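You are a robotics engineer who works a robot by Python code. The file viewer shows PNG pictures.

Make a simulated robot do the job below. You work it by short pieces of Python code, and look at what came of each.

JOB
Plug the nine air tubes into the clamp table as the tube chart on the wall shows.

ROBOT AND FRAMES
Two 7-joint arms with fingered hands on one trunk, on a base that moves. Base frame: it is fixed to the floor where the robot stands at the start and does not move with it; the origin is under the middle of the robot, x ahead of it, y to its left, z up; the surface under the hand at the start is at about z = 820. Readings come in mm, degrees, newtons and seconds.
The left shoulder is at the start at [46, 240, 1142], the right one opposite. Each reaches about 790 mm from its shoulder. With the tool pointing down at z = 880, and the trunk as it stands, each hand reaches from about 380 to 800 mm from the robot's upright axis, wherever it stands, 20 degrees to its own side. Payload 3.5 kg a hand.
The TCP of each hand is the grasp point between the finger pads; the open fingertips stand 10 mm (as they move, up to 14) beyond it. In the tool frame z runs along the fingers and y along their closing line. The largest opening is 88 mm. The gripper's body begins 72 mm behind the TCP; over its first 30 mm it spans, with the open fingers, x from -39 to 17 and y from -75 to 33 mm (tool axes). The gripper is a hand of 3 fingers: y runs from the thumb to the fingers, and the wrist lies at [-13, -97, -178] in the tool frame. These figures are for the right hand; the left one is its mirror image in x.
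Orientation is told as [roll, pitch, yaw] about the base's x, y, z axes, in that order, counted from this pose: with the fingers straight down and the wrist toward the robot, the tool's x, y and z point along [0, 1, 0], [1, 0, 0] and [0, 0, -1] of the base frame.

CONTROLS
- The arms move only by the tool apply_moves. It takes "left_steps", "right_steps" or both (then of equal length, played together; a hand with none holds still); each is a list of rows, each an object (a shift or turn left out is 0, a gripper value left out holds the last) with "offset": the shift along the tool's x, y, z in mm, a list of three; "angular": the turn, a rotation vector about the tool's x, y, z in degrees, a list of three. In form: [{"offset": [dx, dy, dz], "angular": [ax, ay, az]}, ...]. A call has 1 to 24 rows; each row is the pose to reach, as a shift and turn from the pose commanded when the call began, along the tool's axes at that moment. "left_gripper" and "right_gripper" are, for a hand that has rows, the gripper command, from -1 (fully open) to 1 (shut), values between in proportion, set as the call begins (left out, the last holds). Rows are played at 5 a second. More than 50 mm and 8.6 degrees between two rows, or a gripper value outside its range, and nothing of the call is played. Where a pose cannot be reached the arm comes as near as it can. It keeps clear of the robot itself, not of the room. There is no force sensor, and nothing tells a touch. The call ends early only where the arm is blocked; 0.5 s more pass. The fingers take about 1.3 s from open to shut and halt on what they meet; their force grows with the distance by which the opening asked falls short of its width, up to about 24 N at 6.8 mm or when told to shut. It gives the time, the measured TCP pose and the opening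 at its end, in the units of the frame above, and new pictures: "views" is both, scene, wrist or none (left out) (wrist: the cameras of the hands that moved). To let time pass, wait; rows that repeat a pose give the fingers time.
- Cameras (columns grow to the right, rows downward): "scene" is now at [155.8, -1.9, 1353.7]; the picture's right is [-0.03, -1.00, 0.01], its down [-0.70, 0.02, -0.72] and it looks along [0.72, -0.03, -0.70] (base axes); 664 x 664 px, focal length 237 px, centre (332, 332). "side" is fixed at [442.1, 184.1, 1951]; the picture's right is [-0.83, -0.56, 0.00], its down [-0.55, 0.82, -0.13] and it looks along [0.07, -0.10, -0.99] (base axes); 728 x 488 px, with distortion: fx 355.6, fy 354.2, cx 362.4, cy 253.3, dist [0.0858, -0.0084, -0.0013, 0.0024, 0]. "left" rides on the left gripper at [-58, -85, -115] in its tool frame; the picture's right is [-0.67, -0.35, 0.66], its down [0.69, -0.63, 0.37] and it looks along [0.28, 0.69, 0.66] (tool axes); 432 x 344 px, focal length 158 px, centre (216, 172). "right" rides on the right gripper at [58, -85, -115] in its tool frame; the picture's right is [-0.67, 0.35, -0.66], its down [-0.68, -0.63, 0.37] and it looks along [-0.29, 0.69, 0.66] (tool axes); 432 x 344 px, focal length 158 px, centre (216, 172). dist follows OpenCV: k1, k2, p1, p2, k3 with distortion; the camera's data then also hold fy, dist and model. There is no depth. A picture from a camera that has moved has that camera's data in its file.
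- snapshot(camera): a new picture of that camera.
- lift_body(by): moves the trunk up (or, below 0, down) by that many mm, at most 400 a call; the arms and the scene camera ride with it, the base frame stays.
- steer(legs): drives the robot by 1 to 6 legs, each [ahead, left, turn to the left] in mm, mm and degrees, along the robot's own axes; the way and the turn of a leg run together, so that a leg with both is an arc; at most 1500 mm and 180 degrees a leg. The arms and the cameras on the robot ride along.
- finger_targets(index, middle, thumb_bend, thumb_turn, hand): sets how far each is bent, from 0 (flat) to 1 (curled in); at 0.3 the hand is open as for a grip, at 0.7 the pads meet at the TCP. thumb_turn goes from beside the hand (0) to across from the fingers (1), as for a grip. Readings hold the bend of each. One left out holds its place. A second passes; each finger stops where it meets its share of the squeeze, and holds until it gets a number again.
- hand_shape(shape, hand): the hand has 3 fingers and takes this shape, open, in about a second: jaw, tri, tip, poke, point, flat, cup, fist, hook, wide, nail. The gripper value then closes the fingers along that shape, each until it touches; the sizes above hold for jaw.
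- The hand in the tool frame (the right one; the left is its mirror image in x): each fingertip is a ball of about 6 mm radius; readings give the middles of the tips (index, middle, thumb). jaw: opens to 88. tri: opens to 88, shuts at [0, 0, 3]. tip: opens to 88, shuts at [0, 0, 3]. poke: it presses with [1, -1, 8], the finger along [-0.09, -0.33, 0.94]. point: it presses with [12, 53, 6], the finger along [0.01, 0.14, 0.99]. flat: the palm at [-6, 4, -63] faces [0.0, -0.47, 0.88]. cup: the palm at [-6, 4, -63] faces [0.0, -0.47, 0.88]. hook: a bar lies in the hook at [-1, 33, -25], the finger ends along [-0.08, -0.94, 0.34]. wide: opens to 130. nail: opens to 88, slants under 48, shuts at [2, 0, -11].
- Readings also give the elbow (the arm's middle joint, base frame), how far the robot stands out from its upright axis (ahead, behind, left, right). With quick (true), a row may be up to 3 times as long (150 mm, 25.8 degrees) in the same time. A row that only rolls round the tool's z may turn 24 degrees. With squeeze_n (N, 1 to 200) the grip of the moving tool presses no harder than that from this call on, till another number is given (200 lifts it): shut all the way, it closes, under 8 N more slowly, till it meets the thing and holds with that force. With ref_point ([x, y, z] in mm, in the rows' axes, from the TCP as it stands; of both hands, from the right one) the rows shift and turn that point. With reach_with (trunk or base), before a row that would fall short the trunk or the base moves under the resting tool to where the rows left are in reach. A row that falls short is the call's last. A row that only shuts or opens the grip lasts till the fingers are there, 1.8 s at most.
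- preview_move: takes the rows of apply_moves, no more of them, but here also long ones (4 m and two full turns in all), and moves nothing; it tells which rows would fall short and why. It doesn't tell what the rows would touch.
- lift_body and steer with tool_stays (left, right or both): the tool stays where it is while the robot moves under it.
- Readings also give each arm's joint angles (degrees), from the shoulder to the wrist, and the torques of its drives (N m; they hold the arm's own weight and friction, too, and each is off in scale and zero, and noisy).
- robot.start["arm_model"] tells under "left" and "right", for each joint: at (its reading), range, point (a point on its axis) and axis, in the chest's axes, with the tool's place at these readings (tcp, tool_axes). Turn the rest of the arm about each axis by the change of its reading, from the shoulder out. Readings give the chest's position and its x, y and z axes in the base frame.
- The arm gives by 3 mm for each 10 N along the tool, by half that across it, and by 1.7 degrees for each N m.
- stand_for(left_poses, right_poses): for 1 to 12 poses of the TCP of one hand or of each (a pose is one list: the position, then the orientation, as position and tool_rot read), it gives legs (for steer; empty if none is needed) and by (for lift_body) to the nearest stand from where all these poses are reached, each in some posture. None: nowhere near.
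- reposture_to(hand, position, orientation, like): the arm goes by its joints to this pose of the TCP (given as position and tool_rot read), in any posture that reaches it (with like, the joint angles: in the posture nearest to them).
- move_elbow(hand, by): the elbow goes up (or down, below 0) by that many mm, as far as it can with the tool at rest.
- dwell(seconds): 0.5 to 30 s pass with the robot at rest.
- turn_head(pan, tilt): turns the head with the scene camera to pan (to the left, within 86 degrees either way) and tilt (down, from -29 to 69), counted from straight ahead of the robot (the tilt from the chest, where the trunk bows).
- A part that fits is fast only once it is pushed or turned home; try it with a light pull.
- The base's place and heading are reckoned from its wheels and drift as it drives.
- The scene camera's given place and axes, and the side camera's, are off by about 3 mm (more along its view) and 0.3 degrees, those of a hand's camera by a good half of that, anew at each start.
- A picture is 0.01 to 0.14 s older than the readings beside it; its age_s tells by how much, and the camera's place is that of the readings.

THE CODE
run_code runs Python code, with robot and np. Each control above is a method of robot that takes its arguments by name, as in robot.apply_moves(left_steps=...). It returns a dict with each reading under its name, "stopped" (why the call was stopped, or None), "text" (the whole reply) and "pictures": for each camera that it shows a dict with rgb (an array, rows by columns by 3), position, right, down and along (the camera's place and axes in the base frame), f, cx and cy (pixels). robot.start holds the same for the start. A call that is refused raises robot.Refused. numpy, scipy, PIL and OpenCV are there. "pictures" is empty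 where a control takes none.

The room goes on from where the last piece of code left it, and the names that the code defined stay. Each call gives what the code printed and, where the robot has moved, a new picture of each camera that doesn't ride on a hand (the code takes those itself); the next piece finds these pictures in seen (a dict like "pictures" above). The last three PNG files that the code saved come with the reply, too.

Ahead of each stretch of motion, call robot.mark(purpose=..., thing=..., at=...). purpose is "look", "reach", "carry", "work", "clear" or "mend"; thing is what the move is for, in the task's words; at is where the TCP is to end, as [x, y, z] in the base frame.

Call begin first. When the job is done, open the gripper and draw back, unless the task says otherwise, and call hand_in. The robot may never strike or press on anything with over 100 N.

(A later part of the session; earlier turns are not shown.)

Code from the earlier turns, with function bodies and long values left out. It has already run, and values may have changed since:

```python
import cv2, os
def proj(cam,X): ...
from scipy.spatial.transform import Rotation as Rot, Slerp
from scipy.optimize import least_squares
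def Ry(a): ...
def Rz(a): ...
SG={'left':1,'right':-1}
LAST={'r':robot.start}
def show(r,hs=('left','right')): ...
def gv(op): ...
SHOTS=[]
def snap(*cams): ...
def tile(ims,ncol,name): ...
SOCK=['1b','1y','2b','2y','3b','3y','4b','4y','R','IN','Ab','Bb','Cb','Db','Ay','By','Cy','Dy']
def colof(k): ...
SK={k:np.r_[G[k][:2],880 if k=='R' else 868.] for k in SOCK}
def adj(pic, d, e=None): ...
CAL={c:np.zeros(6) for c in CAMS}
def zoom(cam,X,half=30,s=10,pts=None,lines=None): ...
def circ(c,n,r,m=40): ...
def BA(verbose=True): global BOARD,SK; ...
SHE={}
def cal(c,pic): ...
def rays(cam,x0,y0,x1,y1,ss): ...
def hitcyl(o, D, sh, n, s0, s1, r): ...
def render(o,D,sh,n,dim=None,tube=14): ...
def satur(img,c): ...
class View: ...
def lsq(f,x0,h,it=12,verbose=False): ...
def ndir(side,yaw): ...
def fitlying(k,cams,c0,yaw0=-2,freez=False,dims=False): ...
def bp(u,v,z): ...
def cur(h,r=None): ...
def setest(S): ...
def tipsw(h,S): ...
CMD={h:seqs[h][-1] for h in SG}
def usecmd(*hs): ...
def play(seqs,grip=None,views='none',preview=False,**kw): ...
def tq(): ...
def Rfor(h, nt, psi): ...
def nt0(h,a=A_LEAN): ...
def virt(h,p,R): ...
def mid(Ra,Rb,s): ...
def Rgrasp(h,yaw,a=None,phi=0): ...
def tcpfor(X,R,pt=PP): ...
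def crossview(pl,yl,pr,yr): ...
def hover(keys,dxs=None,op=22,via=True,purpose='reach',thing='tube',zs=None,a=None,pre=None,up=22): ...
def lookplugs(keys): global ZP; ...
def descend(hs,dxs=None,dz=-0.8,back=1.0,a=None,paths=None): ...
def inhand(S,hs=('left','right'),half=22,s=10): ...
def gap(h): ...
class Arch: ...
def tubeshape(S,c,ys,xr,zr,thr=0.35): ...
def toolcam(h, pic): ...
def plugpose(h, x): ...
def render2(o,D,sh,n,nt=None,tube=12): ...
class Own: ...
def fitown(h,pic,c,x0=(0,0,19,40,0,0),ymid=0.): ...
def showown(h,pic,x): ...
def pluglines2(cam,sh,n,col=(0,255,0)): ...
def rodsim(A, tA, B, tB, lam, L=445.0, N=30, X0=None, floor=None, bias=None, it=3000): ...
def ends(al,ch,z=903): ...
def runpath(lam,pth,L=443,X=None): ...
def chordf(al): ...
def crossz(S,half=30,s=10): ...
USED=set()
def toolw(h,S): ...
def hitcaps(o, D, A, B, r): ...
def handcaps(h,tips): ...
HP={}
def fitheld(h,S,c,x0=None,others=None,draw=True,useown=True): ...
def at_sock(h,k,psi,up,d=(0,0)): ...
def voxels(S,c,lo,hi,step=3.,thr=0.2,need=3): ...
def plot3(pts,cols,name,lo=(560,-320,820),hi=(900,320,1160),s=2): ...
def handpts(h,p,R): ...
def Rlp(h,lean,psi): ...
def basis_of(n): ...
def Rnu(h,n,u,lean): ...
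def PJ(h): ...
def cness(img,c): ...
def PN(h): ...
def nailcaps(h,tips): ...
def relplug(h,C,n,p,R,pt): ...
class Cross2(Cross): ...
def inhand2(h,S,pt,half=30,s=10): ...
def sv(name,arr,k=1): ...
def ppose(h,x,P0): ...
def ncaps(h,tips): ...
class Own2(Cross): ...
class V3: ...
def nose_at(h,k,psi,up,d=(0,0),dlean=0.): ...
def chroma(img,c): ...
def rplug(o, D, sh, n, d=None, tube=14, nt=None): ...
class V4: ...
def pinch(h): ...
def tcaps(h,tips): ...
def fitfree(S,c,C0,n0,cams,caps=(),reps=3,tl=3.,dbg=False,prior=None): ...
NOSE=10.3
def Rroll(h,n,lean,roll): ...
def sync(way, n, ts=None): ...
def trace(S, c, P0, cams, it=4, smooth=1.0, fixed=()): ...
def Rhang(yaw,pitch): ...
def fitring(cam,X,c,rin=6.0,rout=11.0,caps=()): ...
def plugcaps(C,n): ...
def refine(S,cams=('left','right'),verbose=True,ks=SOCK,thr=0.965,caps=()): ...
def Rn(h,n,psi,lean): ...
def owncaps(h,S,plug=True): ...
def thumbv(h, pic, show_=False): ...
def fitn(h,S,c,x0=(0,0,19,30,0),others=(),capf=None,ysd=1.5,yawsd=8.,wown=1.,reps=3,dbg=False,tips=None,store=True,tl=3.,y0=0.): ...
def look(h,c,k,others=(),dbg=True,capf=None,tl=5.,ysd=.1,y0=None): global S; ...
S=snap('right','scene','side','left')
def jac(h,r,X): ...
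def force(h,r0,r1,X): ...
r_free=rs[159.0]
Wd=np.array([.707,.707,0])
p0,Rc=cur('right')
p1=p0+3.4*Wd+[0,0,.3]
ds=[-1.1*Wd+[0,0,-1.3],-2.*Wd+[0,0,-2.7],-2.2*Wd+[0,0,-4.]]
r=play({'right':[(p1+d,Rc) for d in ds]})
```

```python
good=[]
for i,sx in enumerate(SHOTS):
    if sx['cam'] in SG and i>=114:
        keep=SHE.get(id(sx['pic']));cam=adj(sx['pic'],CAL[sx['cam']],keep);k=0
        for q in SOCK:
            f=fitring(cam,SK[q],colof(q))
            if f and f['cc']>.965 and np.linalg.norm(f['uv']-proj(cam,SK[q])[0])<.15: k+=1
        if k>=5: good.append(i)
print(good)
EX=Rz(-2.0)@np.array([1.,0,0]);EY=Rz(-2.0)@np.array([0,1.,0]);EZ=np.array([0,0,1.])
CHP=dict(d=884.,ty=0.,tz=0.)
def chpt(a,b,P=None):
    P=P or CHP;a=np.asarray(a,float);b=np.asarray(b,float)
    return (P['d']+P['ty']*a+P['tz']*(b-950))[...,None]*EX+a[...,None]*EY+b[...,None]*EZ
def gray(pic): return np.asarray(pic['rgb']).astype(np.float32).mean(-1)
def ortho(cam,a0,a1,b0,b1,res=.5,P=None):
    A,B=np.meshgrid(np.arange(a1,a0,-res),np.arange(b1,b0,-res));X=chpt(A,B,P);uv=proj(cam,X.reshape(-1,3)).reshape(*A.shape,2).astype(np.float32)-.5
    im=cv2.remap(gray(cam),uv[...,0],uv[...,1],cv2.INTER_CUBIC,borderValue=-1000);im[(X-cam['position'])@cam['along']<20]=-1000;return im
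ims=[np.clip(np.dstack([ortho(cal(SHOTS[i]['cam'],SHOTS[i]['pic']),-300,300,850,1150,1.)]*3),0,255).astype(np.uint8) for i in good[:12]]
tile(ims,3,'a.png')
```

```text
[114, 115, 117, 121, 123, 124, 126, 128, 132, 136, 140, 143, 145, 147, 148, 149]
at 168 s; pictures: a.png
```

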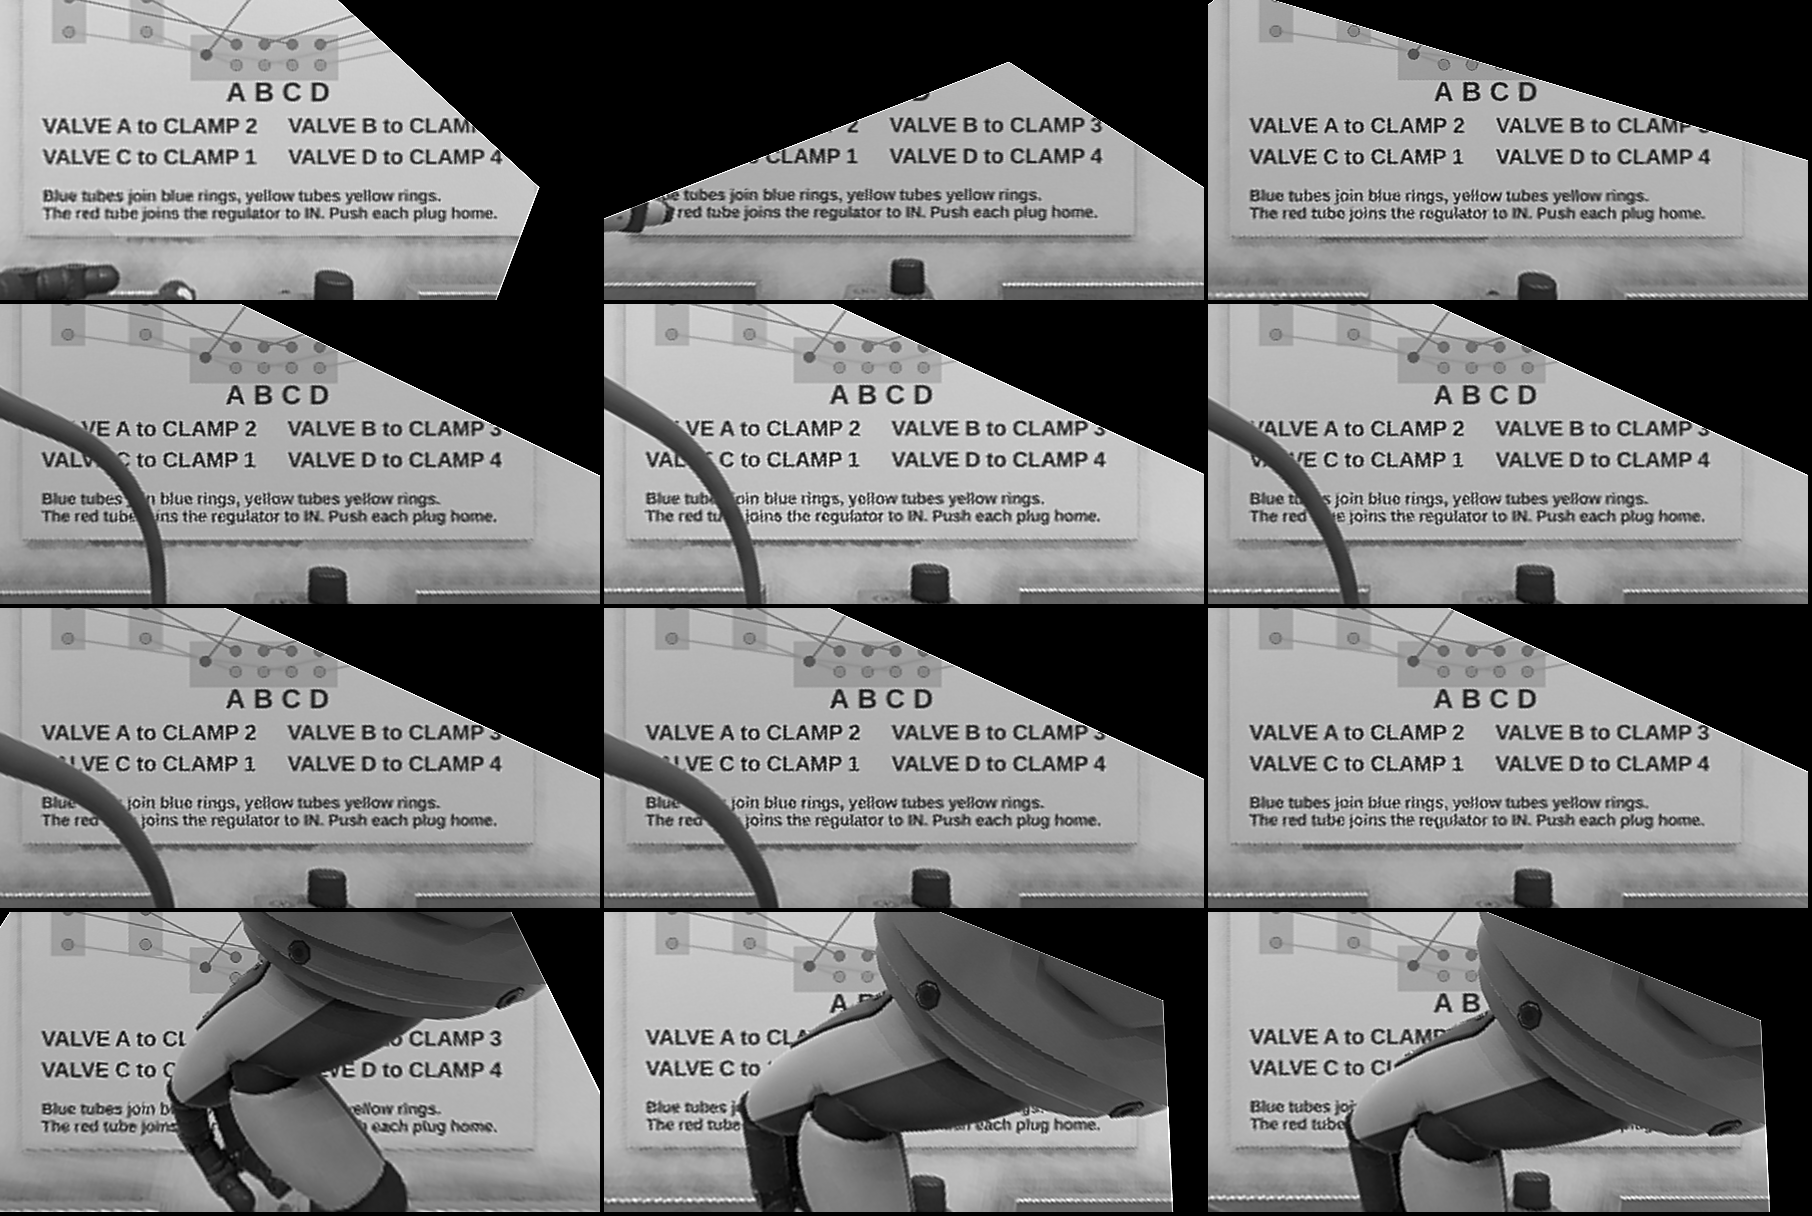

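```python
PATCH=[(a,b) for b in (1024,993,945) for a in range(235,-200,-36)]+[(a,1058) for a in (55,15,-20)]+[(a,1095) for a in (90,50,0)]+[(232,1118),(154,1118)]
HA,HB=20,17
def opatch(cam,a,b,m=0,res=.6): return ortho(cam,a-HA-m,a+HA+m-1e-6,b-HB-m,b+HB+m-1e-6,res)
refs=[132,114,117,115];TPL={}
def match(cam,a,b,T):
    X=chpt(a,b);dep=(X-cam['position'])@cam['along']
    if dep<40: return None
    I=opatch(cam,a,b,4.2)
    if I.min()<-50: return None
    I=cv2.GaussianBlur(I,(0,0),2.);M=cv2.matchTemplate(I,T,cv2.TM_CCOEFF_NORMED);j,i=np.unravel_index(M.argmax(),M.shape)
    if M[j,i]<.9 or min(i,j)==0 or j==M.shape[0]-1 or i==M.shape[1]-1: return None
    q=M[j-1:j+2,i-1:i+2].astype(float);g=np.array([q[1,2]-q[1,0],q[2,1]-q[0,1]])/2;xy=(q[2,2]+q[0,0]-q[0,2]-q[2,0])/4
    d=-np.linalg.solve(np.array([[q[1,2]+q[1,0]-2*q[1,1],xy],[xy,q[2,1]+q[0,1]-2*q[1,1]]]),g)
    if np.abs(d).max()>1: return None
    return proj(cam,chpt(a-(i+d[0]-7)*.6,b-(j+d[1]-7)*.6))[0],M[j,i]
def mktpl():
    for j,(a,b) in enumerate(PATCH):
        for i in refs:
            I=opatch(cal(SHOTS[i]['cam'],SHOTS[i]['pic']),a,b,4.2)
            if I.min()>-50:
                T=cv2.GaussianBlur(I,(0,0),2.)[7:-7,7:-7]
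                if T.std()>8: TPL[j]=T
                break
mktpl();print(len(TPL))
use=good[:12]+[i for i,sx in enumerate(SHOTS) if sx['cam'] in SG and 154<=i<=177][::2]
OB=[];RB=[]
for i in use:
    sx=SHOTS[i];cam=cal(sx['cam'],sx['pic'])
    for j,T in TPL.items():
        m=match(cam,*PATCH[j],T)
        if m: OB.append((i,j,m[0]))
    for q in SOCK:
        f=fitring(cam,SK[q],colof(q))
        if f and f['cc']>.97 and np.linalg.norm(f['uv']-proj(cam,SK[q])[0])<1.: RB.append((i,q,f['uv']))
print(len(OB),len(RB),{i:sum(o[0]==i for o in OB) for i in use})
js=sorted(TPL)
def unp(x): return dict(d=x[0],ty=x[1]/1000,tz=x[2]/1000),x[3:3+2*len(js)].reshape(-1,2),x[3+2*len(js):].reshape(-1,6)
def f(x):
    P,D,E=unp(x);out=[];ab=np.array([PATCH[j] for j in js])+D;X=chpt(ab[:,0],ab[:,1],P)
    for k,i in enumerate(use):
        cam=adj(SHOTS[i]['pic'],CAL[SHOTS[i]['cam']],E[k]);o=[q for q in OB if q[0]==i];rb=[q for q in RB if q[0]==i]
        if o: out.append(((proj(cam,X[[js.index(q[1]) for q in o]])-np.array([q[2] for q in o]))/.08).ravel())
        if rb: out.append(((proj(cam,[SK[q[1]] for q in rb])-np.array([q[2] for q in rb]))/.04).ravel())
    return np.concatenate(out+[(E/np.array([.9,.9,.7,.1,.1,.1])).ravel(),D.ravel()/3])
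x0=np.r_[884.,0,0,np.zeros(2*len(js)),np.concatenate([SHE.get(id(SHOTS[i]['pic']),np.zeros(6)) for i in use])]
sol=least_squares(f,x0,loss='soft_l1',f_scale=1.5,max_nfev=25);P,D,E=unp(sol.x);print(P,np.sqrt((sol.fun**2).mean()),np.abs(D).max(),D.mean(0))
with np.printoptions(precision=2): print(E)
```

```text
45
444 104 {114: 43, 115: 22, 117: 37, 121: 37, 123: 38, 124: 39, 126: 39, 128: 39, 132: 44, 136: 21, 140: 13, 143: 14, 154: 5, 158: 12, 163: 0, 167: 0, 170: 6, 174: 19, 177: 16}
{'d': np.float64(882.6943370361649), 'ty': np.float64(-0.00030101691571203737), 'tz': np.float64(6.141154751673234e-07)} 2.642932942579341 0.7656111793041036 [ 0.1 -0.2]
[[-0.03 -2.22  0.48 -0.03 -0.08  0.25]
 [-0.72  1.65  0.99  0.07 -0.05 -0.4 ]
 [-0.4  -0.03  0.23  0.07 -0.16  0.1 ]
 [ 1.57  1.01  1.3   0.14 -0.07 -0.02]
 [ 0.52  0.55  1.65  0.05 -0.   -0.03]
 [ 0.22  0.79  0.64  0.05 -0.12 -0.05]
 [ 0.16  0.77  0.64  0.06 -0.12 -0.05]
 [ 0.17  0.79  0.65  0.05 -0.12 -0.06]
 [ 0.54  0.54 -0.01 -0.    0.05 -0.13]
 [-1.67 -0.53 -1.79  0.07 -0.4  -0.03]
 [ 0.7  -0.55 -0.99  0.07 -0.22 -0.06]
 [-0.56 -1.08 -0.22  0.05 -0.03 -0.04]
 [-2.   -0.62  1.47  0.16 -0.27 -0.21]
 [ 0.15  0.1   1.73 -0.09 -0.23 -0.35]
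 [ 1.1  -0.18  0.07  0.03 -0.01 -0.11]
 [ 0.87  0.64 -0.09  0.   -0.    0.  ]
 [ 0.    1.19  2.88  0.09 -0.41 -0.27]
 [ 2.91  0.41  0.79 -0.02 -0.54  0.  ]
 [ 3.05  0.26 -0.14  0.03 -0.08  0.25]]
at 168 s; pictures: none, as the robot has not moved
```

```python
print({k:v for k,v in SHOTS[177]['pic'].items() if k!='rgb'})
def adj2(pic,c,d,e,K):
    o=adj(pic,d,e);o['f']=pic['f']*(1+K[0]/100);o['cx']=pic['cx']+K[1];o['cy']=pic['cy']+K[2];return o
def proj2(cam,X,k1):
    uv=proj(cam,X);c=np.array([cam['cx'],cam['cy']]);r2=(((uv-c)/cam['f'])**2).sum(1,keepdims=True);return c+(uv-c)*(1+k1/100*r2)
n0=len(x0)
def f2(x,rep=False):
    P,D,E=unp(x[:n0]);Kc={'left':x[n0:n0+10],'right':x[n0+10:n0+20]};out=[];ab=np.array([PATCH[j] for j in js])+D;X=chpt(ab[:,0],ab[:,1],P)
    for k,i in enumerate(use):
        c=SHOTS[i]['cam'];cam=adj2(SHOTS[i]['pic'],c,CAL[c]+Kc[c][4:],E[k],Kc[c]);o=[q for q in OB if q[0]==i];rb=[q for q in RB if q[0]==i];a=b=np.zeros(1)
        if o: a=(proj2(cam,X[[js.index(q[1]) for q in o]],Kc[c][3])-np.array([q[2] for q in o]));out.append((a/.08).ravel())
        if rb: b=(proj2(cam,[SK[q[1]] for q in rb],Kc[c][3])-np.array([q[2] for q in rb]));out.append((b/.04).ravel())
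        if rep: print(i,c,len(o),np.sqrt((a**2).mean()).round(3),len(rb),np.sqrt((b**2).mean()).round(3),E[k].round(2).tolist())
    return np.concatenate(out+[(E/np.array([.9,.9,.7,.1,.1,.1])).ravel(),D.ravel()/3,x[n0:]/np.tile([.5,.5,.5,.5,.5,.5,.5,.1,.1,.1],2)])
f2(np.r_[sol.x,np.zeros(20)],True)
sol2=least_squares(f2,np.r_[sol.x,np.zeros(20)],loss='soft_l1',f_scale=1.5,max_nfev=15);f2(sol2.x,True)
with np.printoptions(precision=2): print(sol2.x[:3],sol2.x[n0:].reshape(2,10))
```

```text
{'position': array([699. ,  75. , 999.6]), 'right': array([-0.5, -0.8,  0.2]), 'down': array([-0.5,  0.1, -0.9]), 'along': array([ 0.7, -0.5, -0.4]), 'f': 157.9, 'cx': 216.0, 'cy': 172.0, 'age_s': 0.038}
114 left 43 0.079 5 0.15 [-0.03, -2.22, 0.48, -0.03, -0.08, 0.25]
115 right 22 0.111 12 0.275 [-0.72, 1.65, 0.99, 0.07, -0.05, -0.4]
117 right 37 0.078 4 0.21 [-0.4, -0.03, 0.23, 0.07, -0.16, 0.1]
121 right 37 0.03 8 0.026 [1.57, 1.01, 1.3, 0.14, -0.07, -0.02]
123 right 38 0.051 7 0.028 [0.52, 0.55, 1.65, 0.05, -0.0, -0.03]
124 right 39 0.04 8 0.036 [0.22, 0.79, 0.64, 0.05, -0.12, -0.05]
126 right 39 0.042 8 0.027 [0.16, 0.77, 0.64, 0.06, -0.12, -0.05]
128 right 39 0.041 8 0.023 [0.17, 0.79, 0.65, 0.05, -0.12, -0.06]
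132 right 44 0.052 6 0.053 [0.54, 0.54, -0.01, -0.0, 0.05, -0.13]
136 right 21 0.179 13 0.146 [-1.67, -0.53, -1.79, 0.07, -0.4, -0.03]
140 right 13 0.067 8 0.03 [0.7, -0.55, -0.99, 0.07, -0.22, -0.06]
143 right 14 0.081 9 0.027 [-0.56, -1.08, -0.22, 0.05, -0.03, -0.04]
154 left 5 0.207 2 0.386 [-2.0, -0.62, 1.47, 0.16, -0.27, -0.21]
158 right 12 0.725 2 1.011 [0.15, 0.1, 1.73, -0.09, -0.23, -0.35]
163 left 0 0.0 3 0.01 [1.1, -0.18, 0.07, 0.03, -0.01, -0.11]
167 right 0 0.0 0 0.0 [0.87, 0.64, -0.09, 0.0, -0.0, 0.0]
170 right 6 0.8 1 0.106 [0.0, 1.19, 2.88, 0.09, -0.41, -0.27]
174 right 19 0.077 0 0.0 [2.91, 0.41, 0.79, -0.02, -0.54, 0.0]
177 right 16 0.094 0 0.0 [3.05, 0.26, -0.14, 0.03, -0.08, 0.25]
114 left 43 0.03 5 0.05 [0.68, -2.17, 0.23, -0.05, 0.07, 0.11]
115 right 22 0.055 12 0.118 [-0.3, 0.34, 0.98, 0.02, 0.02, -0.08]
117 right 37 0.04 4 0.073 [-0.35, -0.02, -0.11, 0.04, -0.08, 0.14]
121 right 37 0.022 8 0.019 [1.48, 0.9, 0.94, 0.08, -0.07, 0.06]
123 right 38 0.031 7 0.024 [0.38, 0.4, 1.2, -0.02, -0.03, 0.05]
124 right 39 0.026 8 0.037 [0.09, 0.66, 0.2, -0.01, -0.14, 0.02]
126 right 39 0.026 8 0.028 [0.03, 0.65, 0.2, -0.01, -0.14, 0.02]
128 right 39 0.026 8 0.026 [0.04, 0.66, 0.21, -0.01, -0.14, 0.02]
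132 right 44 0.031 6 0.041 [0.43, 0.38, -0.41, -0.07, 0.03, -0.04]
136 right 21 0.084 13 0.069 [-0.82, -0.98, -0.98, 0.03, -0.1, 0.01]
140 right 13 0.035 8 0.019 [0.98, -1.05, -0.65, 0.01, -0.11, -0.0]
143 right 14 0.041 9 0.026 [-0.38, -1.57, -0.0, -0.02, 0.04, 0.02]
154 left 5 0.108 2 0.124 [-1.49, -0.12, 0.93, 0.01, -0.03, -0.01]
158 right 12 0.25 2 0.498 [1.79, 0.77, 2.44, -0.01, 0.54, -0.43]
163 left 0 0.0 3 0.016 [0.9, -0.2, -0.06, 0.03, 0.03, -0.09]
167 right 0 0.0 0 0.0 [0.64, 0.47, -0.05, 0.0, -0.0, 0.0]
170 right 6 0.128 1 0.023 [2.44, 1.06, 3.59, 0.13, 0.38, -0.24]
174 right 19 0.03 0 0.0 [1.75, 0.92, 1.64, -0.04, -0.02, -0.08]
177 right 16 0.042 0 0.0 [2.0, 1.0, -0.45, -0.02, 0.08, 0.02]
[878.91  -0.61   0.1 ] [[-0.32 -0.14  0.1  -0.07  0.24  0.15  0.57  0.11 -0.09 -0.  ]
 [-0.02  0.03 -0.01 -0.01 -0.31 -0.38  0.03 -0.01  0.05  0.09]]
at 168 s; pictures: none, as the robot has not moved
```

```python
for i in use:
    if i>=154: SHE[id(SHOTS[i]['pic'])]=np.zeros(6)
CHP.update(d=877.5,ty=0.,tz=0.)
for rep in range(3):
    TPL.clear();mktpl();OB=[];js=sorted(TPL)
    for i in use:
        sx=SHOTS[i];cam=cal(sx['cam'],sx['pic'])
        for j,T in TPL.items():
            m=match(cam,*PATCH[j],T)
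            if m: OB.append((i,j,m[0]))
    x0=np.r_[CHP['d'],CHP['ty']*1000,CHP['tz']*1000,np.zeros(2*len(js)),np.concatenate([SHE.get(id(SHOTS[i]['pic']),np.zeros(6)) for i in use])];n0=len(x0)
    sol=least_squares(f,x0,loss='soft_l1',f_scale=3.,max_nfev=30,x_scale='jac');P,D,E=unp(sol.x);print(P,len(OB),np.sqrt((sol.fun**2).mean()),np.abs(D).max(),D.mean(0))
    CHP.update(P)
    for i,e in zip(use,E): SHE[id(SHOTS[i]['pic'])]=e
f2(np.r_[sol.x,np.zeros(20)],True);TPL.clear();mktpl()
```

```text
{'d': np.float64(875.7669077678286), 'ty': np.float64(-0.00010693814612181632), 'tz': np.float64(-0.0003219177038734174)} 517 0.40796022678187177 1.4839964084856623 [ 0.3 -0.3]
{'d': np.float64(875.7539617294932), 'ty': np.float64(-0.00013925487412394107), 'tz': np.float64(-0.000383159052703001)} 515 0.4040827293477111 0.08801957692943495 [-0. -0.]
{'d': np.float64(875.7534693082279), 'ty': np.float64(-0.0001405414919147934), 'tz': np.float64(-0.0003799945739591333)} 515 0.4043666234856251 0.08828511249243652 [-0. -0.]
114 left 41 0.016 5 0.013 [1.03, -2.29, 0.29, 0.01, 0.05, 0.13]
115 right 21 0.013 12 0.034 [0.2, 0.16, 0.83, 0.04, -0.03, -0.0]
117 right 36 0.016 4 0.022 [0.11, 0.26, 0.39, 0.1, 0.03, 0.02]
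121 right 36 0.015 8 0.019 [1.66, 0.99, 1.42, 0.14, -0.03, -0.02]
123 right 36 0.019 7 0.019 [0.49, 0.47, 1.6, 0.04, -0.02, -0.01]
124 right 37 0.016 8 0.034 [0.21, 0.75, 0.6, 0.05, -0.13, -0.05]
126 right 37 0.017 8 0.024 [0.16, 0.73, 0.6, 0.06, -0.13, -0.05]
128 right 37 0.016 8 0.021 [0.16, 0.75, 0.61, 0.05, -0.13, -0.05]
132 right 44 0.016 6 0.03 [0.56, 0.42, -0.01, -0.0, 0.05, -0.1]
136 right 21 0.025 13 0.033 [-0.36, -0.48, -0.73, 0.1, 0.04, -0.07]
140 right 13 0.019 8 0.017 [0.94, -0.56, -0.63, 0.09, -0.1, -0.07]
143 right 14 0.054 9 0.02 [-0.49, -1.08, -0.11, 0.06, 0.0, -0.06]
154 left 9 0.013 2 0.012 [-0.88, -0.04, 0.46, -0.0, 0.05, 0.02]
158 right 29 0.018 2 0.014 [0.1, 0.11, 0.05, 0.02, -0.02, -0.09]
163 left 12 0.028 3 0.018 [1.36, -0.23, -0.21, 0.05, 0.0, -0.08]
167 right 27 0.021 0 0.0 [0.84, 0.66, 1.55, 0.15, -0.06, 0.06]
170 right 27 0.021 1 0.005 [0.87, 0.67, 1.64, 0.15, -0.03, 0.05]
174 right 19 0.021 0 0.0 [0.64, 1.18, 1.54, 0.0, -0.07, -0.11]
177 right 19 0.016 0 0.0 [0.67, 1.03, -0.46, 0.03, 0.02, 0.02]
at 168 s; pictures: none, as the robot has not moved
```

```python
def refine(S,cams=('left','right'),verbose=True,ks=SOCK,thr=0.965,caps=()):
    for c in cams:
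        if c not in S: continue
        pic=S[c];e=np.zeros(6);ob=[]
        for ps in range(2):
            cam=adj(pic,CAL[c],e);ob=[]
            for k in ks:
                cp=list(caps)+(plugcaps(SK[k]+[0,0,17.3],np.array([0,0,-1.])) if k in USED else [])
                f=fitring(cam,SK[k],colof(k),caps=cp)
                if f and f['cc']>(thr if ps else thr-.01) and f['amp']>25 and np.linalg.norm(f['uv']-proj(cam,SK[k])[0])<(0.6 if ps else 3.5): ob.append((k,SK[k],f['uv'],.06 if f['cc']>.975 else .15))
            if c in SG:
                for j,T in TPL.items():
                    m=match(cam,*PATCH[j],T)
                    if m: ob.append((j,chpt(*PATCH[j]),m[0],.06))
            if not ob: break
            X=np.array([o[1] for o in ob]);U=np.array([o[2] for o in ob]);sd=np.array([o[3] for o in ob])[:,None]
            def res(e): return np.r_[((proj(adj(pic,CAL[c],e),X)-U)/sd).ravel(),e/np.array([.9,.9,.9,.1,.1,.1])]
            s=least_squares(res,e,loss='soft_l1',f_scale=1.5);e=s.x
        if not ob:
            if verbose: print(c,'no marks')
            continue
        SHE[id(pic)]=e
        if verbose:
            with np.printoptions(precision=2): print(c,'rings',[o[0] for o in ob if isinstance(o[0],str)],'chart',sum(not isinstance(o[0],str) for o in ob),'e',e,'rms',(np.sqrt((s.fun[:-6]**2).mean())*.06).round(2))
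keepr=LAST['r'];keep=dict(HP);x=[.6,-.7,20,38,0]
for i,sx in enumerate(SHOTS):
    if i>=177 and sx['cam']=='right':
        LAST['r']=sx['r'];Sx={'right':sx['pic']};refine(Sx,verbose=False);tv=thumbv('right',sx['pic']);op=sx['r']['right_opening']>15
        y0=0 if op else -(tv-210.5)*1.05
        p,R=toolw('right',Sx);print(sx['r']['time_s'],'tcp',p.round(1),'v',round(tv,1),end=' ')
        fitn('right',Sx,'r',x,capf=tcaps,tl=5.,ysd=3 if op else .08,y0=y0);x=HP['right']['x']
        print('     nose-socket',(p+R@(HP['right']['sh']+NOSE*HP['right']['n'])-SK['R']).round(1),'top',(p+R@(HP['right']['sh']-26.3*HP['right']['n'])-SK['R']).round(1))
LAST['r']=keepr
```

```text
156.8 tcp [802.    4.3 908.6] v 211.3 right w,y,s,lean,yaw [ 0.39 -0.86 19.8  39.28  1.49] sd [0.07 0.05 0.15 0.33 0.43] rms 0.069 [] | nose [806.34  -5.78 878.42] tilt [  5.02 -22.19]
     nose-socket [ -4.3 -14.3  -0.3] top [-7.5 -0.1 33.3]
159.0 tcp [808.6   3.5 916.5] v 211.0 right w,y,s,lean,yaw [ 1.77 -0.49 21.12 35.92 -2.04] sd [0.06 0.05 0.1  0.35 0.43] rms 0.069 [] | nose [809.37   6.44 883.14] tilt [-3.17 -0.53]
     nose-socket [-1.3 -2.   4.4] top [ 0.7 -1.7 40.9]
160.4 tcp [811.1   6.6 909.7] v 211.7 right w,y,s,lean,yaw [ 1.09 -1.33 19.48 34.52 -6.1 ] sd [0.05 0.05 0.1  0.35 0.44] rms 0.058 [] | nose [808.91  10.69 878.24] tilt [-6.98  1.34]
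     nose-socket [-1.8  2.2 -0.5] top [ 2.7  1.4 35.8]
161.2 tcp [810.3   6.7 907.6] v 211.1 right w,y,s,lean,yaw [ 1.48 -0.6  20.14 28.63 -7.24] sd [0.06 0.05 0.12 0.45 0.54] rms 0.064 [] | nose [806.27   8.73 875.69] tilt [-11.84  -1.98]
     nose-socket [-4.4  0.3 -3.1] top [ 3.2  1.5 32.7]
161.2 tcp [810.3   6.7 907.6] v 211.1 right w,y,s,lean,yaw [ 1.46 -0.6  20.11 28.6  -7.15] sd [0.07 0.05 0.12 0.45 0.53] rms 0.065 [] | nose [806.29   8.67 875.71] tilt [-11.8   -2.07]
     nose-socket [-4.4  0.2 -3. ] top [ 3.1  1.5 32.8]
162.4 tcp [814.2   7.5 907.3] v 211.2 right w,y,s,lean,yaw [ 2.77 -0.79 19.6  22.92 -6.14] sd [0.06 0.04 0.08 0.33 0.36] rms 0.046 [] | nose [809.33   8.07 876.07] tilt [-15.09  -6.76]
     nose-socket [-1.3 -0.4 -2.7] top [ 8.3  3.9 32.4]
163.6 tcp [808.    5.  907.2] v 211.0 right w,y,s,lean,yaw [ 3.05 -0.55 19.44 34.25 -2.25] sd [0.07 0.04 0.12 0.39 0.46] rms 0.058 [] | nose [809.17   8.42 875.48] tilt [-4.29 -1.54]
     nose-socket [-1.5 -0.1 -3.3] top [ 1.2  0.9 33.2]
164.7 tcp [808.    5.7 905.9] v 217.2 right w,y,s,lean,yaw [ 4.21  0.52 19.03 33.54 -1.84] sd [0.11 0.14 0.18 0.34 0.44] rms 0.052 [] | nose [810.62   8.78 874.44] tilt [-4.66 -2.37]
     nose-socket [-0.1  0.3 -4.3] top [ 2.9  1.8 32.1]
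167.3 tcp [811.2   8.5 906.4] v 209.6 right w,y,s,lean,yaw [ 7.57  0.94 14.9  33.9   5.24] sd [0.27 0.07 0.85 3.19 3.08] rms 0.082 [] | nose [819.03  11.79 878.92] tilt [ 0.56 -7.06]
     nose-socket [8.4 3.3 0.2] top [ 8.   7.8 36.5]
168.2 tcp [809.9   7.2 905. ] v 209.1 right w,y,s,lean,yaw [ 7.9   1.48 17.64 -3.    3.53] sd [0.19 0.06 0.15 1.46 1.2 ] rms 0.071 [] | nose [805.12  -2.35 876.99] tilt [-23.95 -29.48]
     nose-socket [ -5.6 -10.8  -1.8] top [ 9.7  8.  25.6]
at 168 s; pictures: none, as the robot has not moved
```

```python
keepr=LAST['r'];ims=[]
for i,sx in enumerate(SHOTS):
    if sx['cam']=='right' and sx['r']['time_s']>167:
        LAST['r']=sx['r'];Sx={'right':sx['pic']};tv=thumbv('right',sx['pic']);y0=-(tv-210.5)*1.05
        p,R=toolw('right',Sx);print(sx['r']['time_s'],'tcp',p.round(1),'v',round(tv,1),end=' ')
        ims+=fitn('right',Sx,'r',[-.5,y0,18.5,34,-5],capf=tcaps,tl=5.,ysd=.08,y0=y0,dbg=True)
        print('     nose-socket',(p+R@(HP['right']['sh']+NOSE*HP['right']['n'])-SK['R']).round(1),'top',(p+R@(HP['right']['sh']-26.3*HP['right']['n'])-SK['R']).round(1))
LAST['r']=keepr;tile(ims,4,'a.png')
```

```text
167.3 tcp [811.2   8.5 906.4] v 209.6 right w,y,s,lean,yaw [-0.68  0.96 18.58 32.28 -6.55] sd [0.06 0.04 0.1  0.3  0.38] rms 0.054 [] | nose [808.52   9.08 876.08] tilt [-8.92  0.08]
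     nose-socket [-2.1  0.6 -2.7] top [ 3.5  0.5 33.5]
168.2 tcp [809.9   7.2 905. ] v 209.1 right w,y,s,lean,yaw [-0.11  1.44 17.84 35.9  -6.3 ] sd [0.06 0.04 0.12 0.34 0.47] rms 0.058 [] | nose [809.54   9.01 875.18] tilt [-6.05  2.52]
     nose-socket [-1.1  0.5 -3.6] top [ 2.7 -1.1 32.8]
at 168 s; pictures: none, as the robot has not moved
```

```python
def look(h,c,k,others=(),dbg=True,capf=None,tl=5.,x0=None,opened=False,v0=None):
    global S
    S=snap(h,*others);refine(S,[q for q in S if q!='side'],caps=owncaps(h,S),thr=.955)
    p,R=toolw(h,S);tv=thumbv(h,S[h]);y0=0. if opened else -(tv-(v0 or TV0[h]))*1.05
    with np.printoptions(precision=2): print('track',p-CMD[h][0],'rot err',Rot.from_matrix(R@CMD[h][1].T).as_rotvec(degrees=True),'thumb v',round(tv,2))
    ims=fitn(h,S,c,HP[h]['x'] if x0 is None else x0,others=others,dbg=dbg,capf=capf or tcaps,tl=tl,ysd=3. if opened else .08,y0=y0)
    cam=cal(h,S[h]);ims.append(zoom(cam,SK[k],25,10,lines=[(circ(SK[k],np.array([0,0,1.]),rr),(0,255,255)) for rr in (6,10.7)]))
    tile(ims,3,'a.png')
    nz=p+R@(HP[h]['sh']+NOSE*HP[h]['n'])-SK[k];top=p+R@(HP[h]['sh']-26.3*HP[h]['n'])-SK[k]
    with np.printoptions(precision=2): print('nose - socket',nz,'top',top)
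    return nz
TV0={'right':210.5,'left':210.5}
usecmd('right');p0,Rc=cur('right')
ds=[[-1.,.4,-1.],[-1.9,.8,-2.],[-2.1,.9,-3.]]
r=play({'right':[(p0+d,Rc) for d in ds]});show(r,['right']);print(force('right',r_free,r,SK['R'])[0])
nz=look('right','r','R')
```

```text
t 169.1 stopped None chest [61.4, 0.4, 1144.2]
right [806.7, 6.7, 901.9] [51.7, -0.3, -44.6] open 8.6 tips [[1.4, 10.5, 2.5], [-6.5, -3.3, -49.4], [1.2, -8.0, 1.8]] elb [396.6, -192.8, 1033.8] q [75.4, 9.4, -49.2, 40.9, 18.8, -52.1, 139.6]
[ 0.8 -1.5  9.9]
right rings [] chart 16 e [ 0.69  0.53  0.05  0.09 -0.03 -0.05] rms 0.02
track [ 0.45 -2.42  3.61] rot err [-0.05 -0.23  0.21] thumb v 209.02
right w,y,s,lean,yaw [-0.04  1.59 17.37 38.39 -3.18] sd [0.06 0.04 0.12 0.29 0.38] rms 0.056 [] | nose [809.59   8.89 873.63] tilt [-1.94  2.03]
nose - socket [-1.09  0.41 -5.12] top [ 0.15 -0.89 31.44]
at 169 s; pictures: scene, side, a.png
```

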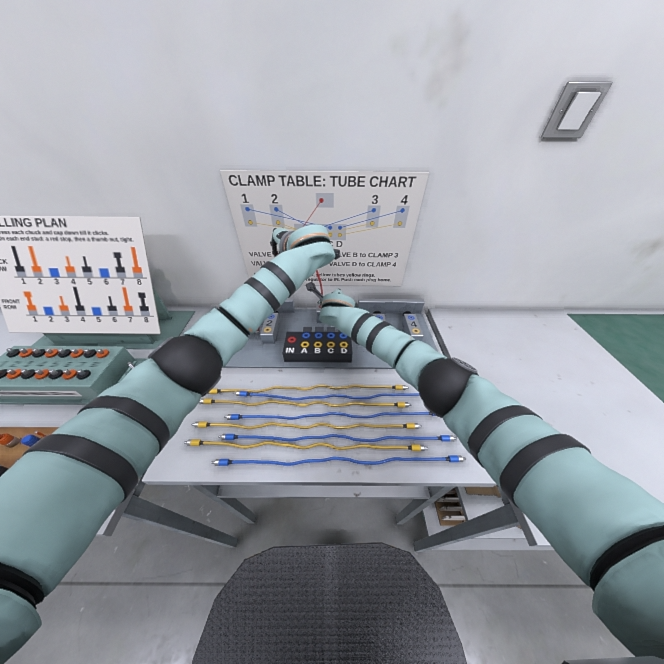

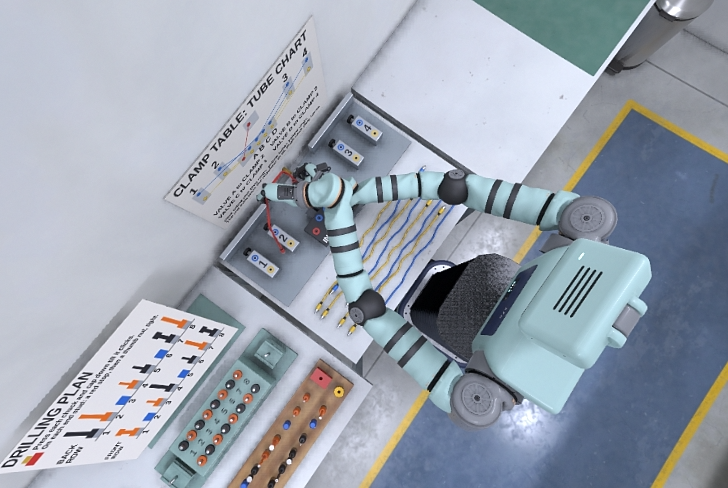

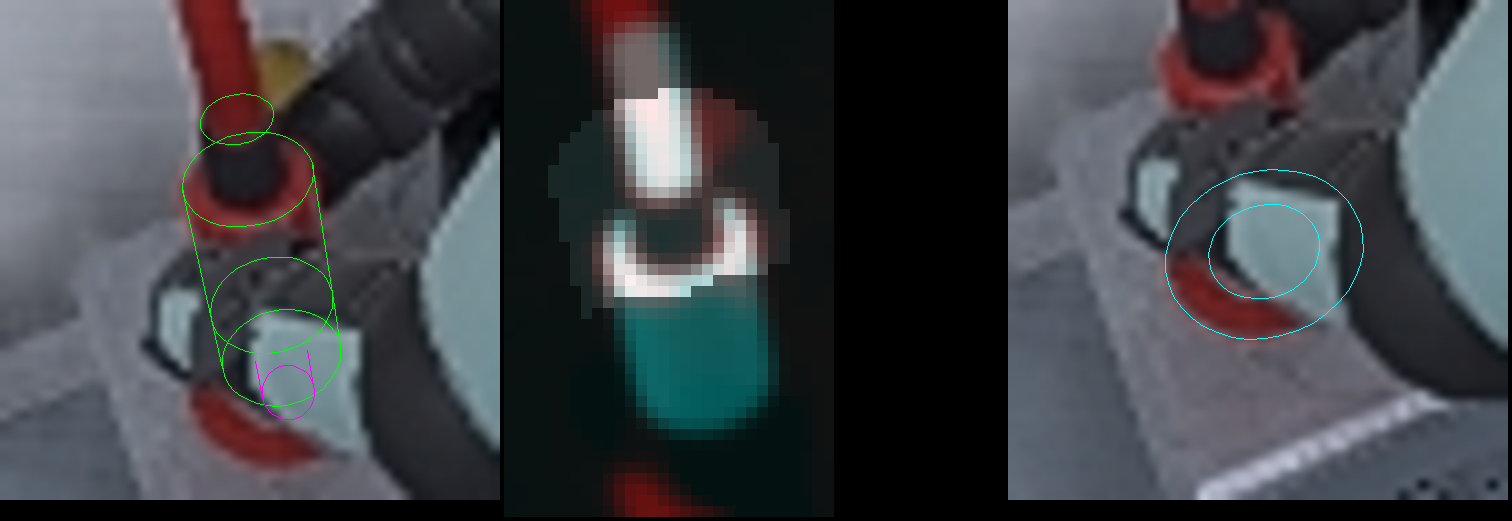

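```python
usecmd('right');p0,Rc=cur('right')
ds=[[0,.2,-1.],[0,.4,-2.],[0,.5,-3.]]
r=play({'right':[(p0+d,Rc) for d in ds]});show(r,['right']);print(force('right',r_free,r,SK['R'])[0])
nz=look('right','r','R')
```

```text
t 170.0 stopped None chest [62.6, 0.1, 1143.6]
right [805.6, 8.1, 900.9] [51.9, -0.4, -44.6] open 8.6 tips [[1.4, 10.5, 2.5], [-6.5, -3.3, -49.4], [1.2, -8.0, 1.8]] elb [396.1, -190.5, 1036.4] q [75.3, 9.2, -49.2, 40.6, 18.4, -51.7, 139.7]
[ 2.  -1.5 12.1]
right rings [] chart 17 e [ 0.47  0.18  0.58  0.07 -0.01 -0.05] rms 0.05
track [-0.06 -2.54  5.61] rot err [-0.09 -0.38  0.22] thumb v 209.0
right w,y,s,lean,yaw [ 0.1   1.56 17.04 39.05 -2.52] sd [0.05 0.04 0.1  0.26 0.32] rms 0.055 [] | nose [809.68   9.36 872.95] tilt [-0.86  2.  ]
nose - socket [-0.99  0.88 -5.8 ] top [-0.44 -0.39 30.78]
at 170 s; pictures: scene, side, a.png
```

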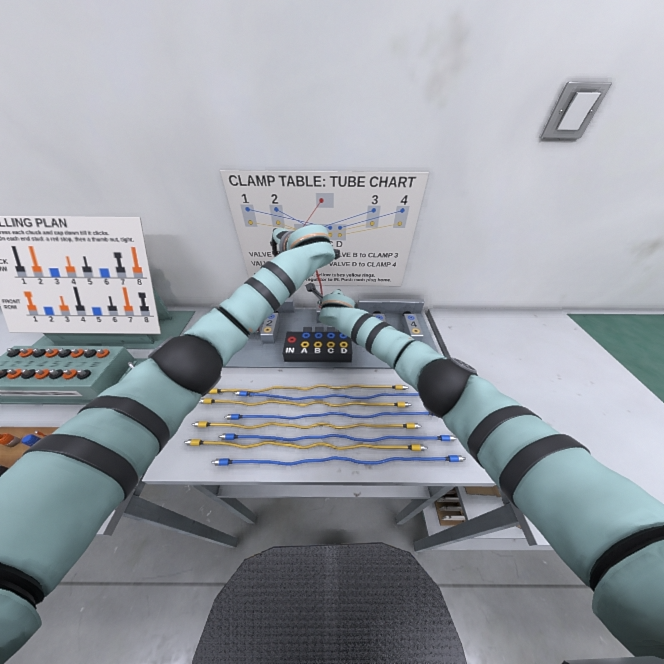

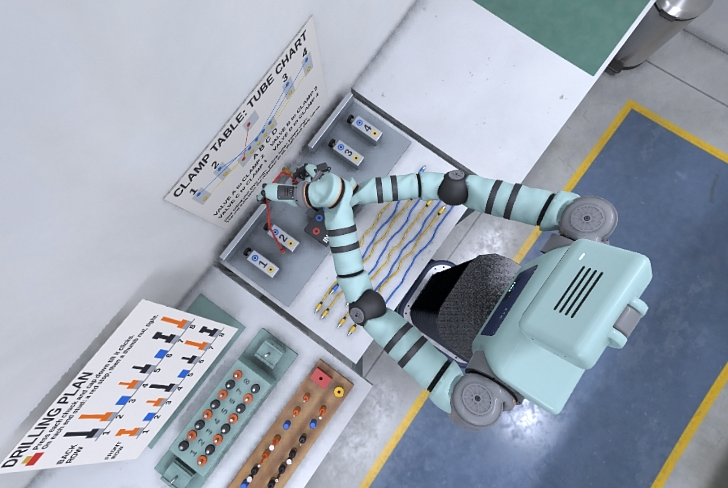

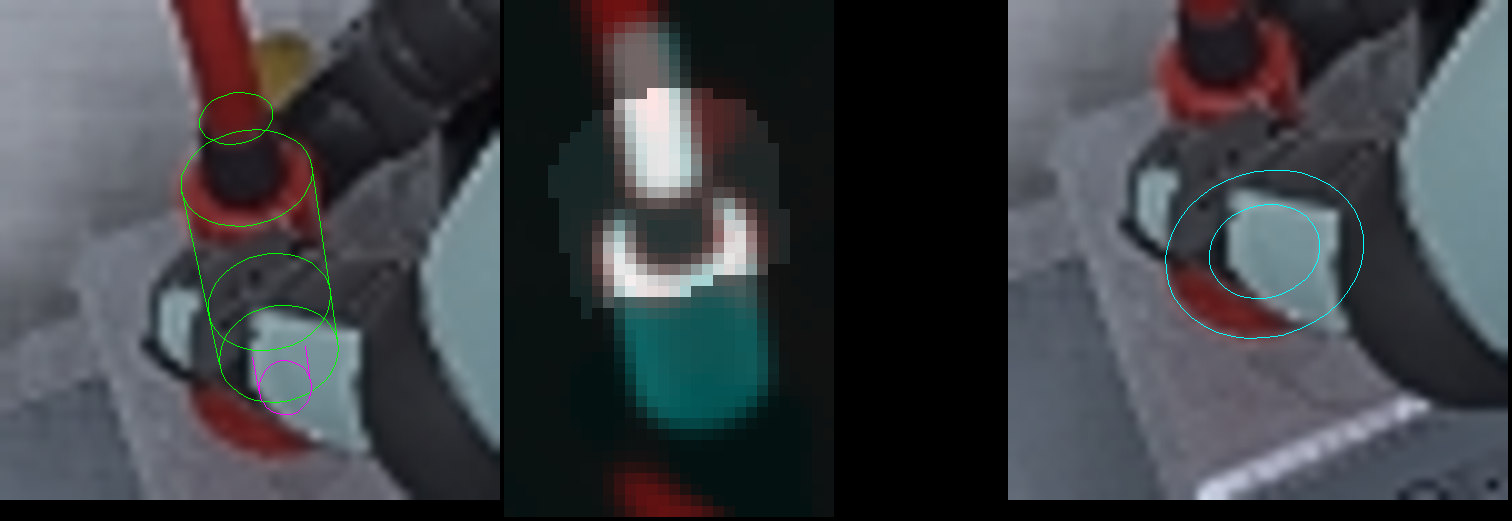

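```python
usecmd('right');p0,Rc=cur('right')
ds=[[.3,0,-1.3],[.6,0,-2.7],[.9,0,-4.]]
r=play({'right':[(p0+d,Rc) for d in ds]});show(r,['right']);print(force('right',r_free,r,SK['R'])[0])
nz=look('right','r','R')
```

```text
t 170.8 stopped None chest [59.9, 0.2, 1143.5]
right [807.0, 6.5, 900.3] [51.8, -0.7, -44.5] open 8.6 tips [[1.4, 10.5, 2.5], [-7.1, -2.8, -49.6], [2.1, -8.0, 1.7]] elb [397.3, -188.1, 1039.2] q [75.6, 8.8, -49.4, 39.2, 18.0, -50.7, 139.5]
[-1.7 -3.  21.4]
right rings [] chart 17 e [-0.26  0.4   0.47  0.02  0.05  0.  ] rms 0.03
track [-0.76 -2.96  8.94] rot err [-0.28 -0.54  0.25] thumb v 208.89
right w,y,s,lean,yaw [ 0.23  1.65 16.75 39.39 -2.84] sd [0.06 0.04 0.12 0.27 0.38] rms 0.056 [] | nose [810.12   9.08 872.59] tilt [-0.69  2.27]
nose - socket [-0.55  0.61 -6.16] top [-0.11 -0.84 30.41]
at 171 s; pictures: scene, side, a.png
```

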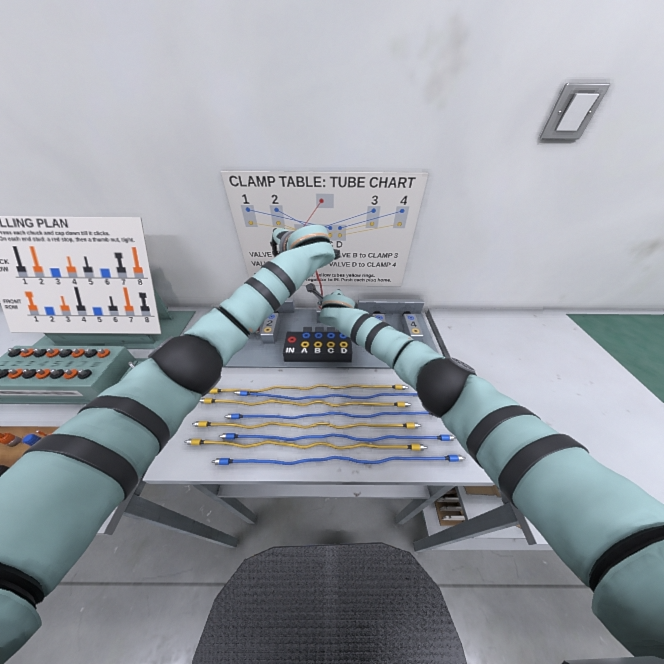

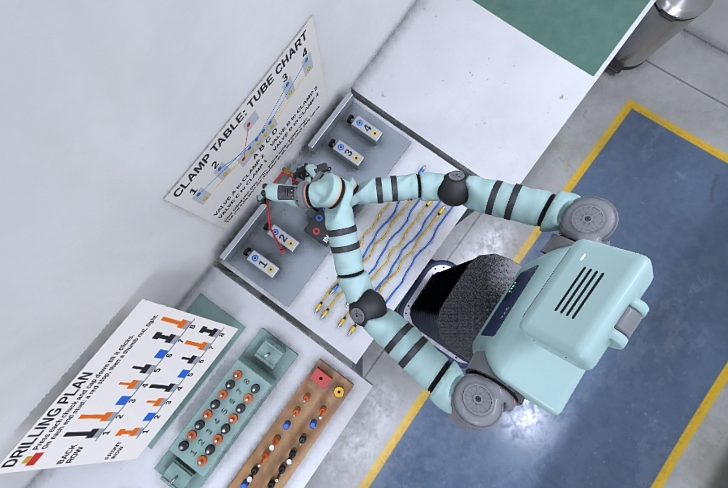

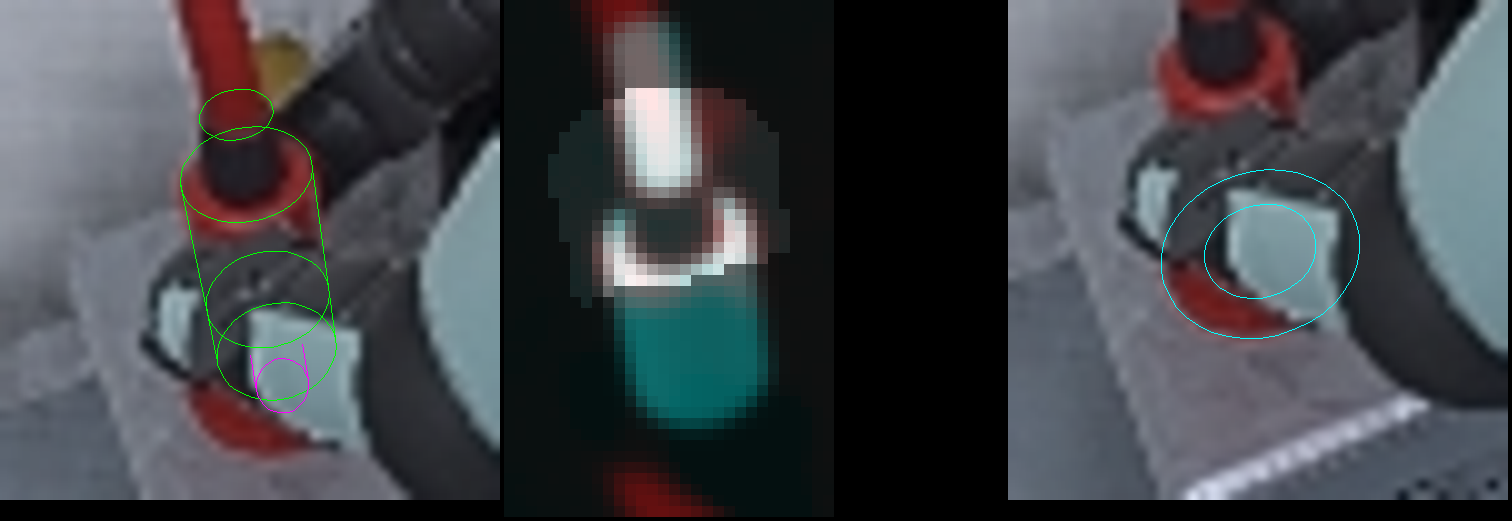

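```python
usecmd('right');p0,Rc=cur('right')
ds=[[-.4,0,3.],[-.6,0,6.],[-.8,0,8.6]]
r=play({'right':[(p0+d,Rc) for d in ds]});show(r,['right']);print(force('right',r_free,r,SK['R'])[0])
nz=look('right','r','R')
usecmd('right');p0,Rc=cur('right')
r=play({'right':[(p0+[0,0,1.5],Rc),(p0+[0,0,3.],Rc)]});show(r,['right']);print(force('right',r_free,r,SK['R'])[0])
nz=look('right','r','R')
```

```text
t 171.7 stopped None chest [62.5, 0.1, 1143.5]
right [806.9, 6.9, 901.1] [51.5, -0.3, -44.6] open 8.6 tips [[1.4, 10.5, 2.5], [-7.1, -2.8, -49.6], [0.8, -8.5, 2.3]] elb [395.0, -195.0, 1038.3] q [75.3, 9.3, -48.8, 40.9, 18.7, -52.3, 139.3]
[ 0.9 -0.5  4.3]
right rings [] chart 17 e [ 1.41  0.62  1.37  0.03 -0.05 -0.01] rms 0.04
track [ 0.5  -2.69  1.24] rot err [-0.14 -0.11  0.18] thumb v 209.09
right w,y,s,lean,yaw [-0.23  1.45 17.66 38.47 -2.69] sd [0.06 0.04 0.13 0.32 0.42] rms 0.058 [] | nose [809.62   8.91 872.55] tilt [-1.66  1.66]
nose - socket [-1.06  0.44 -6.2 ] top [ 0.   -0.62 30.37]
t 172.3 stopped None chest [64.4, 0.8, 1143.4]
right [806.5, 7.8, 902.9] [51.5, -0.2, -44.6] open 8.5 tips [[0.1, 10.2, 2.7], [-7.1, -2.8, -49.6], [1.2, -8.4, 1.4]] elb [395.0, -195.0, 1038.3] q [75.2, 9.4, -48.5, 41.7, 18.9, -53.1, 139.4]
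[ 3.2 -0.3 -1.9]
right rings [] chart 17 e [ 0.22  0.3  -0.26  0.11 -0.05  0.01] rms 0.04
track [ 0.58 -1.81 -0.86] rot err [-0.12  0.05  0.14] thumb v 209.17
right w,y,s,lean,yaw [-0.49  1.4  17.97 38.01 -1.03] sd [0.06 0.04 0.12 0.31 0.38] rms 0.056 [] | nose [809.81   8.92 873.11] tilt [-0.96  0.19]
nose - socket [-0.86  0.44 -5.64] top [-0.25  0.32 30.96]
at 172 s; pictures: scene, side, a.png
```

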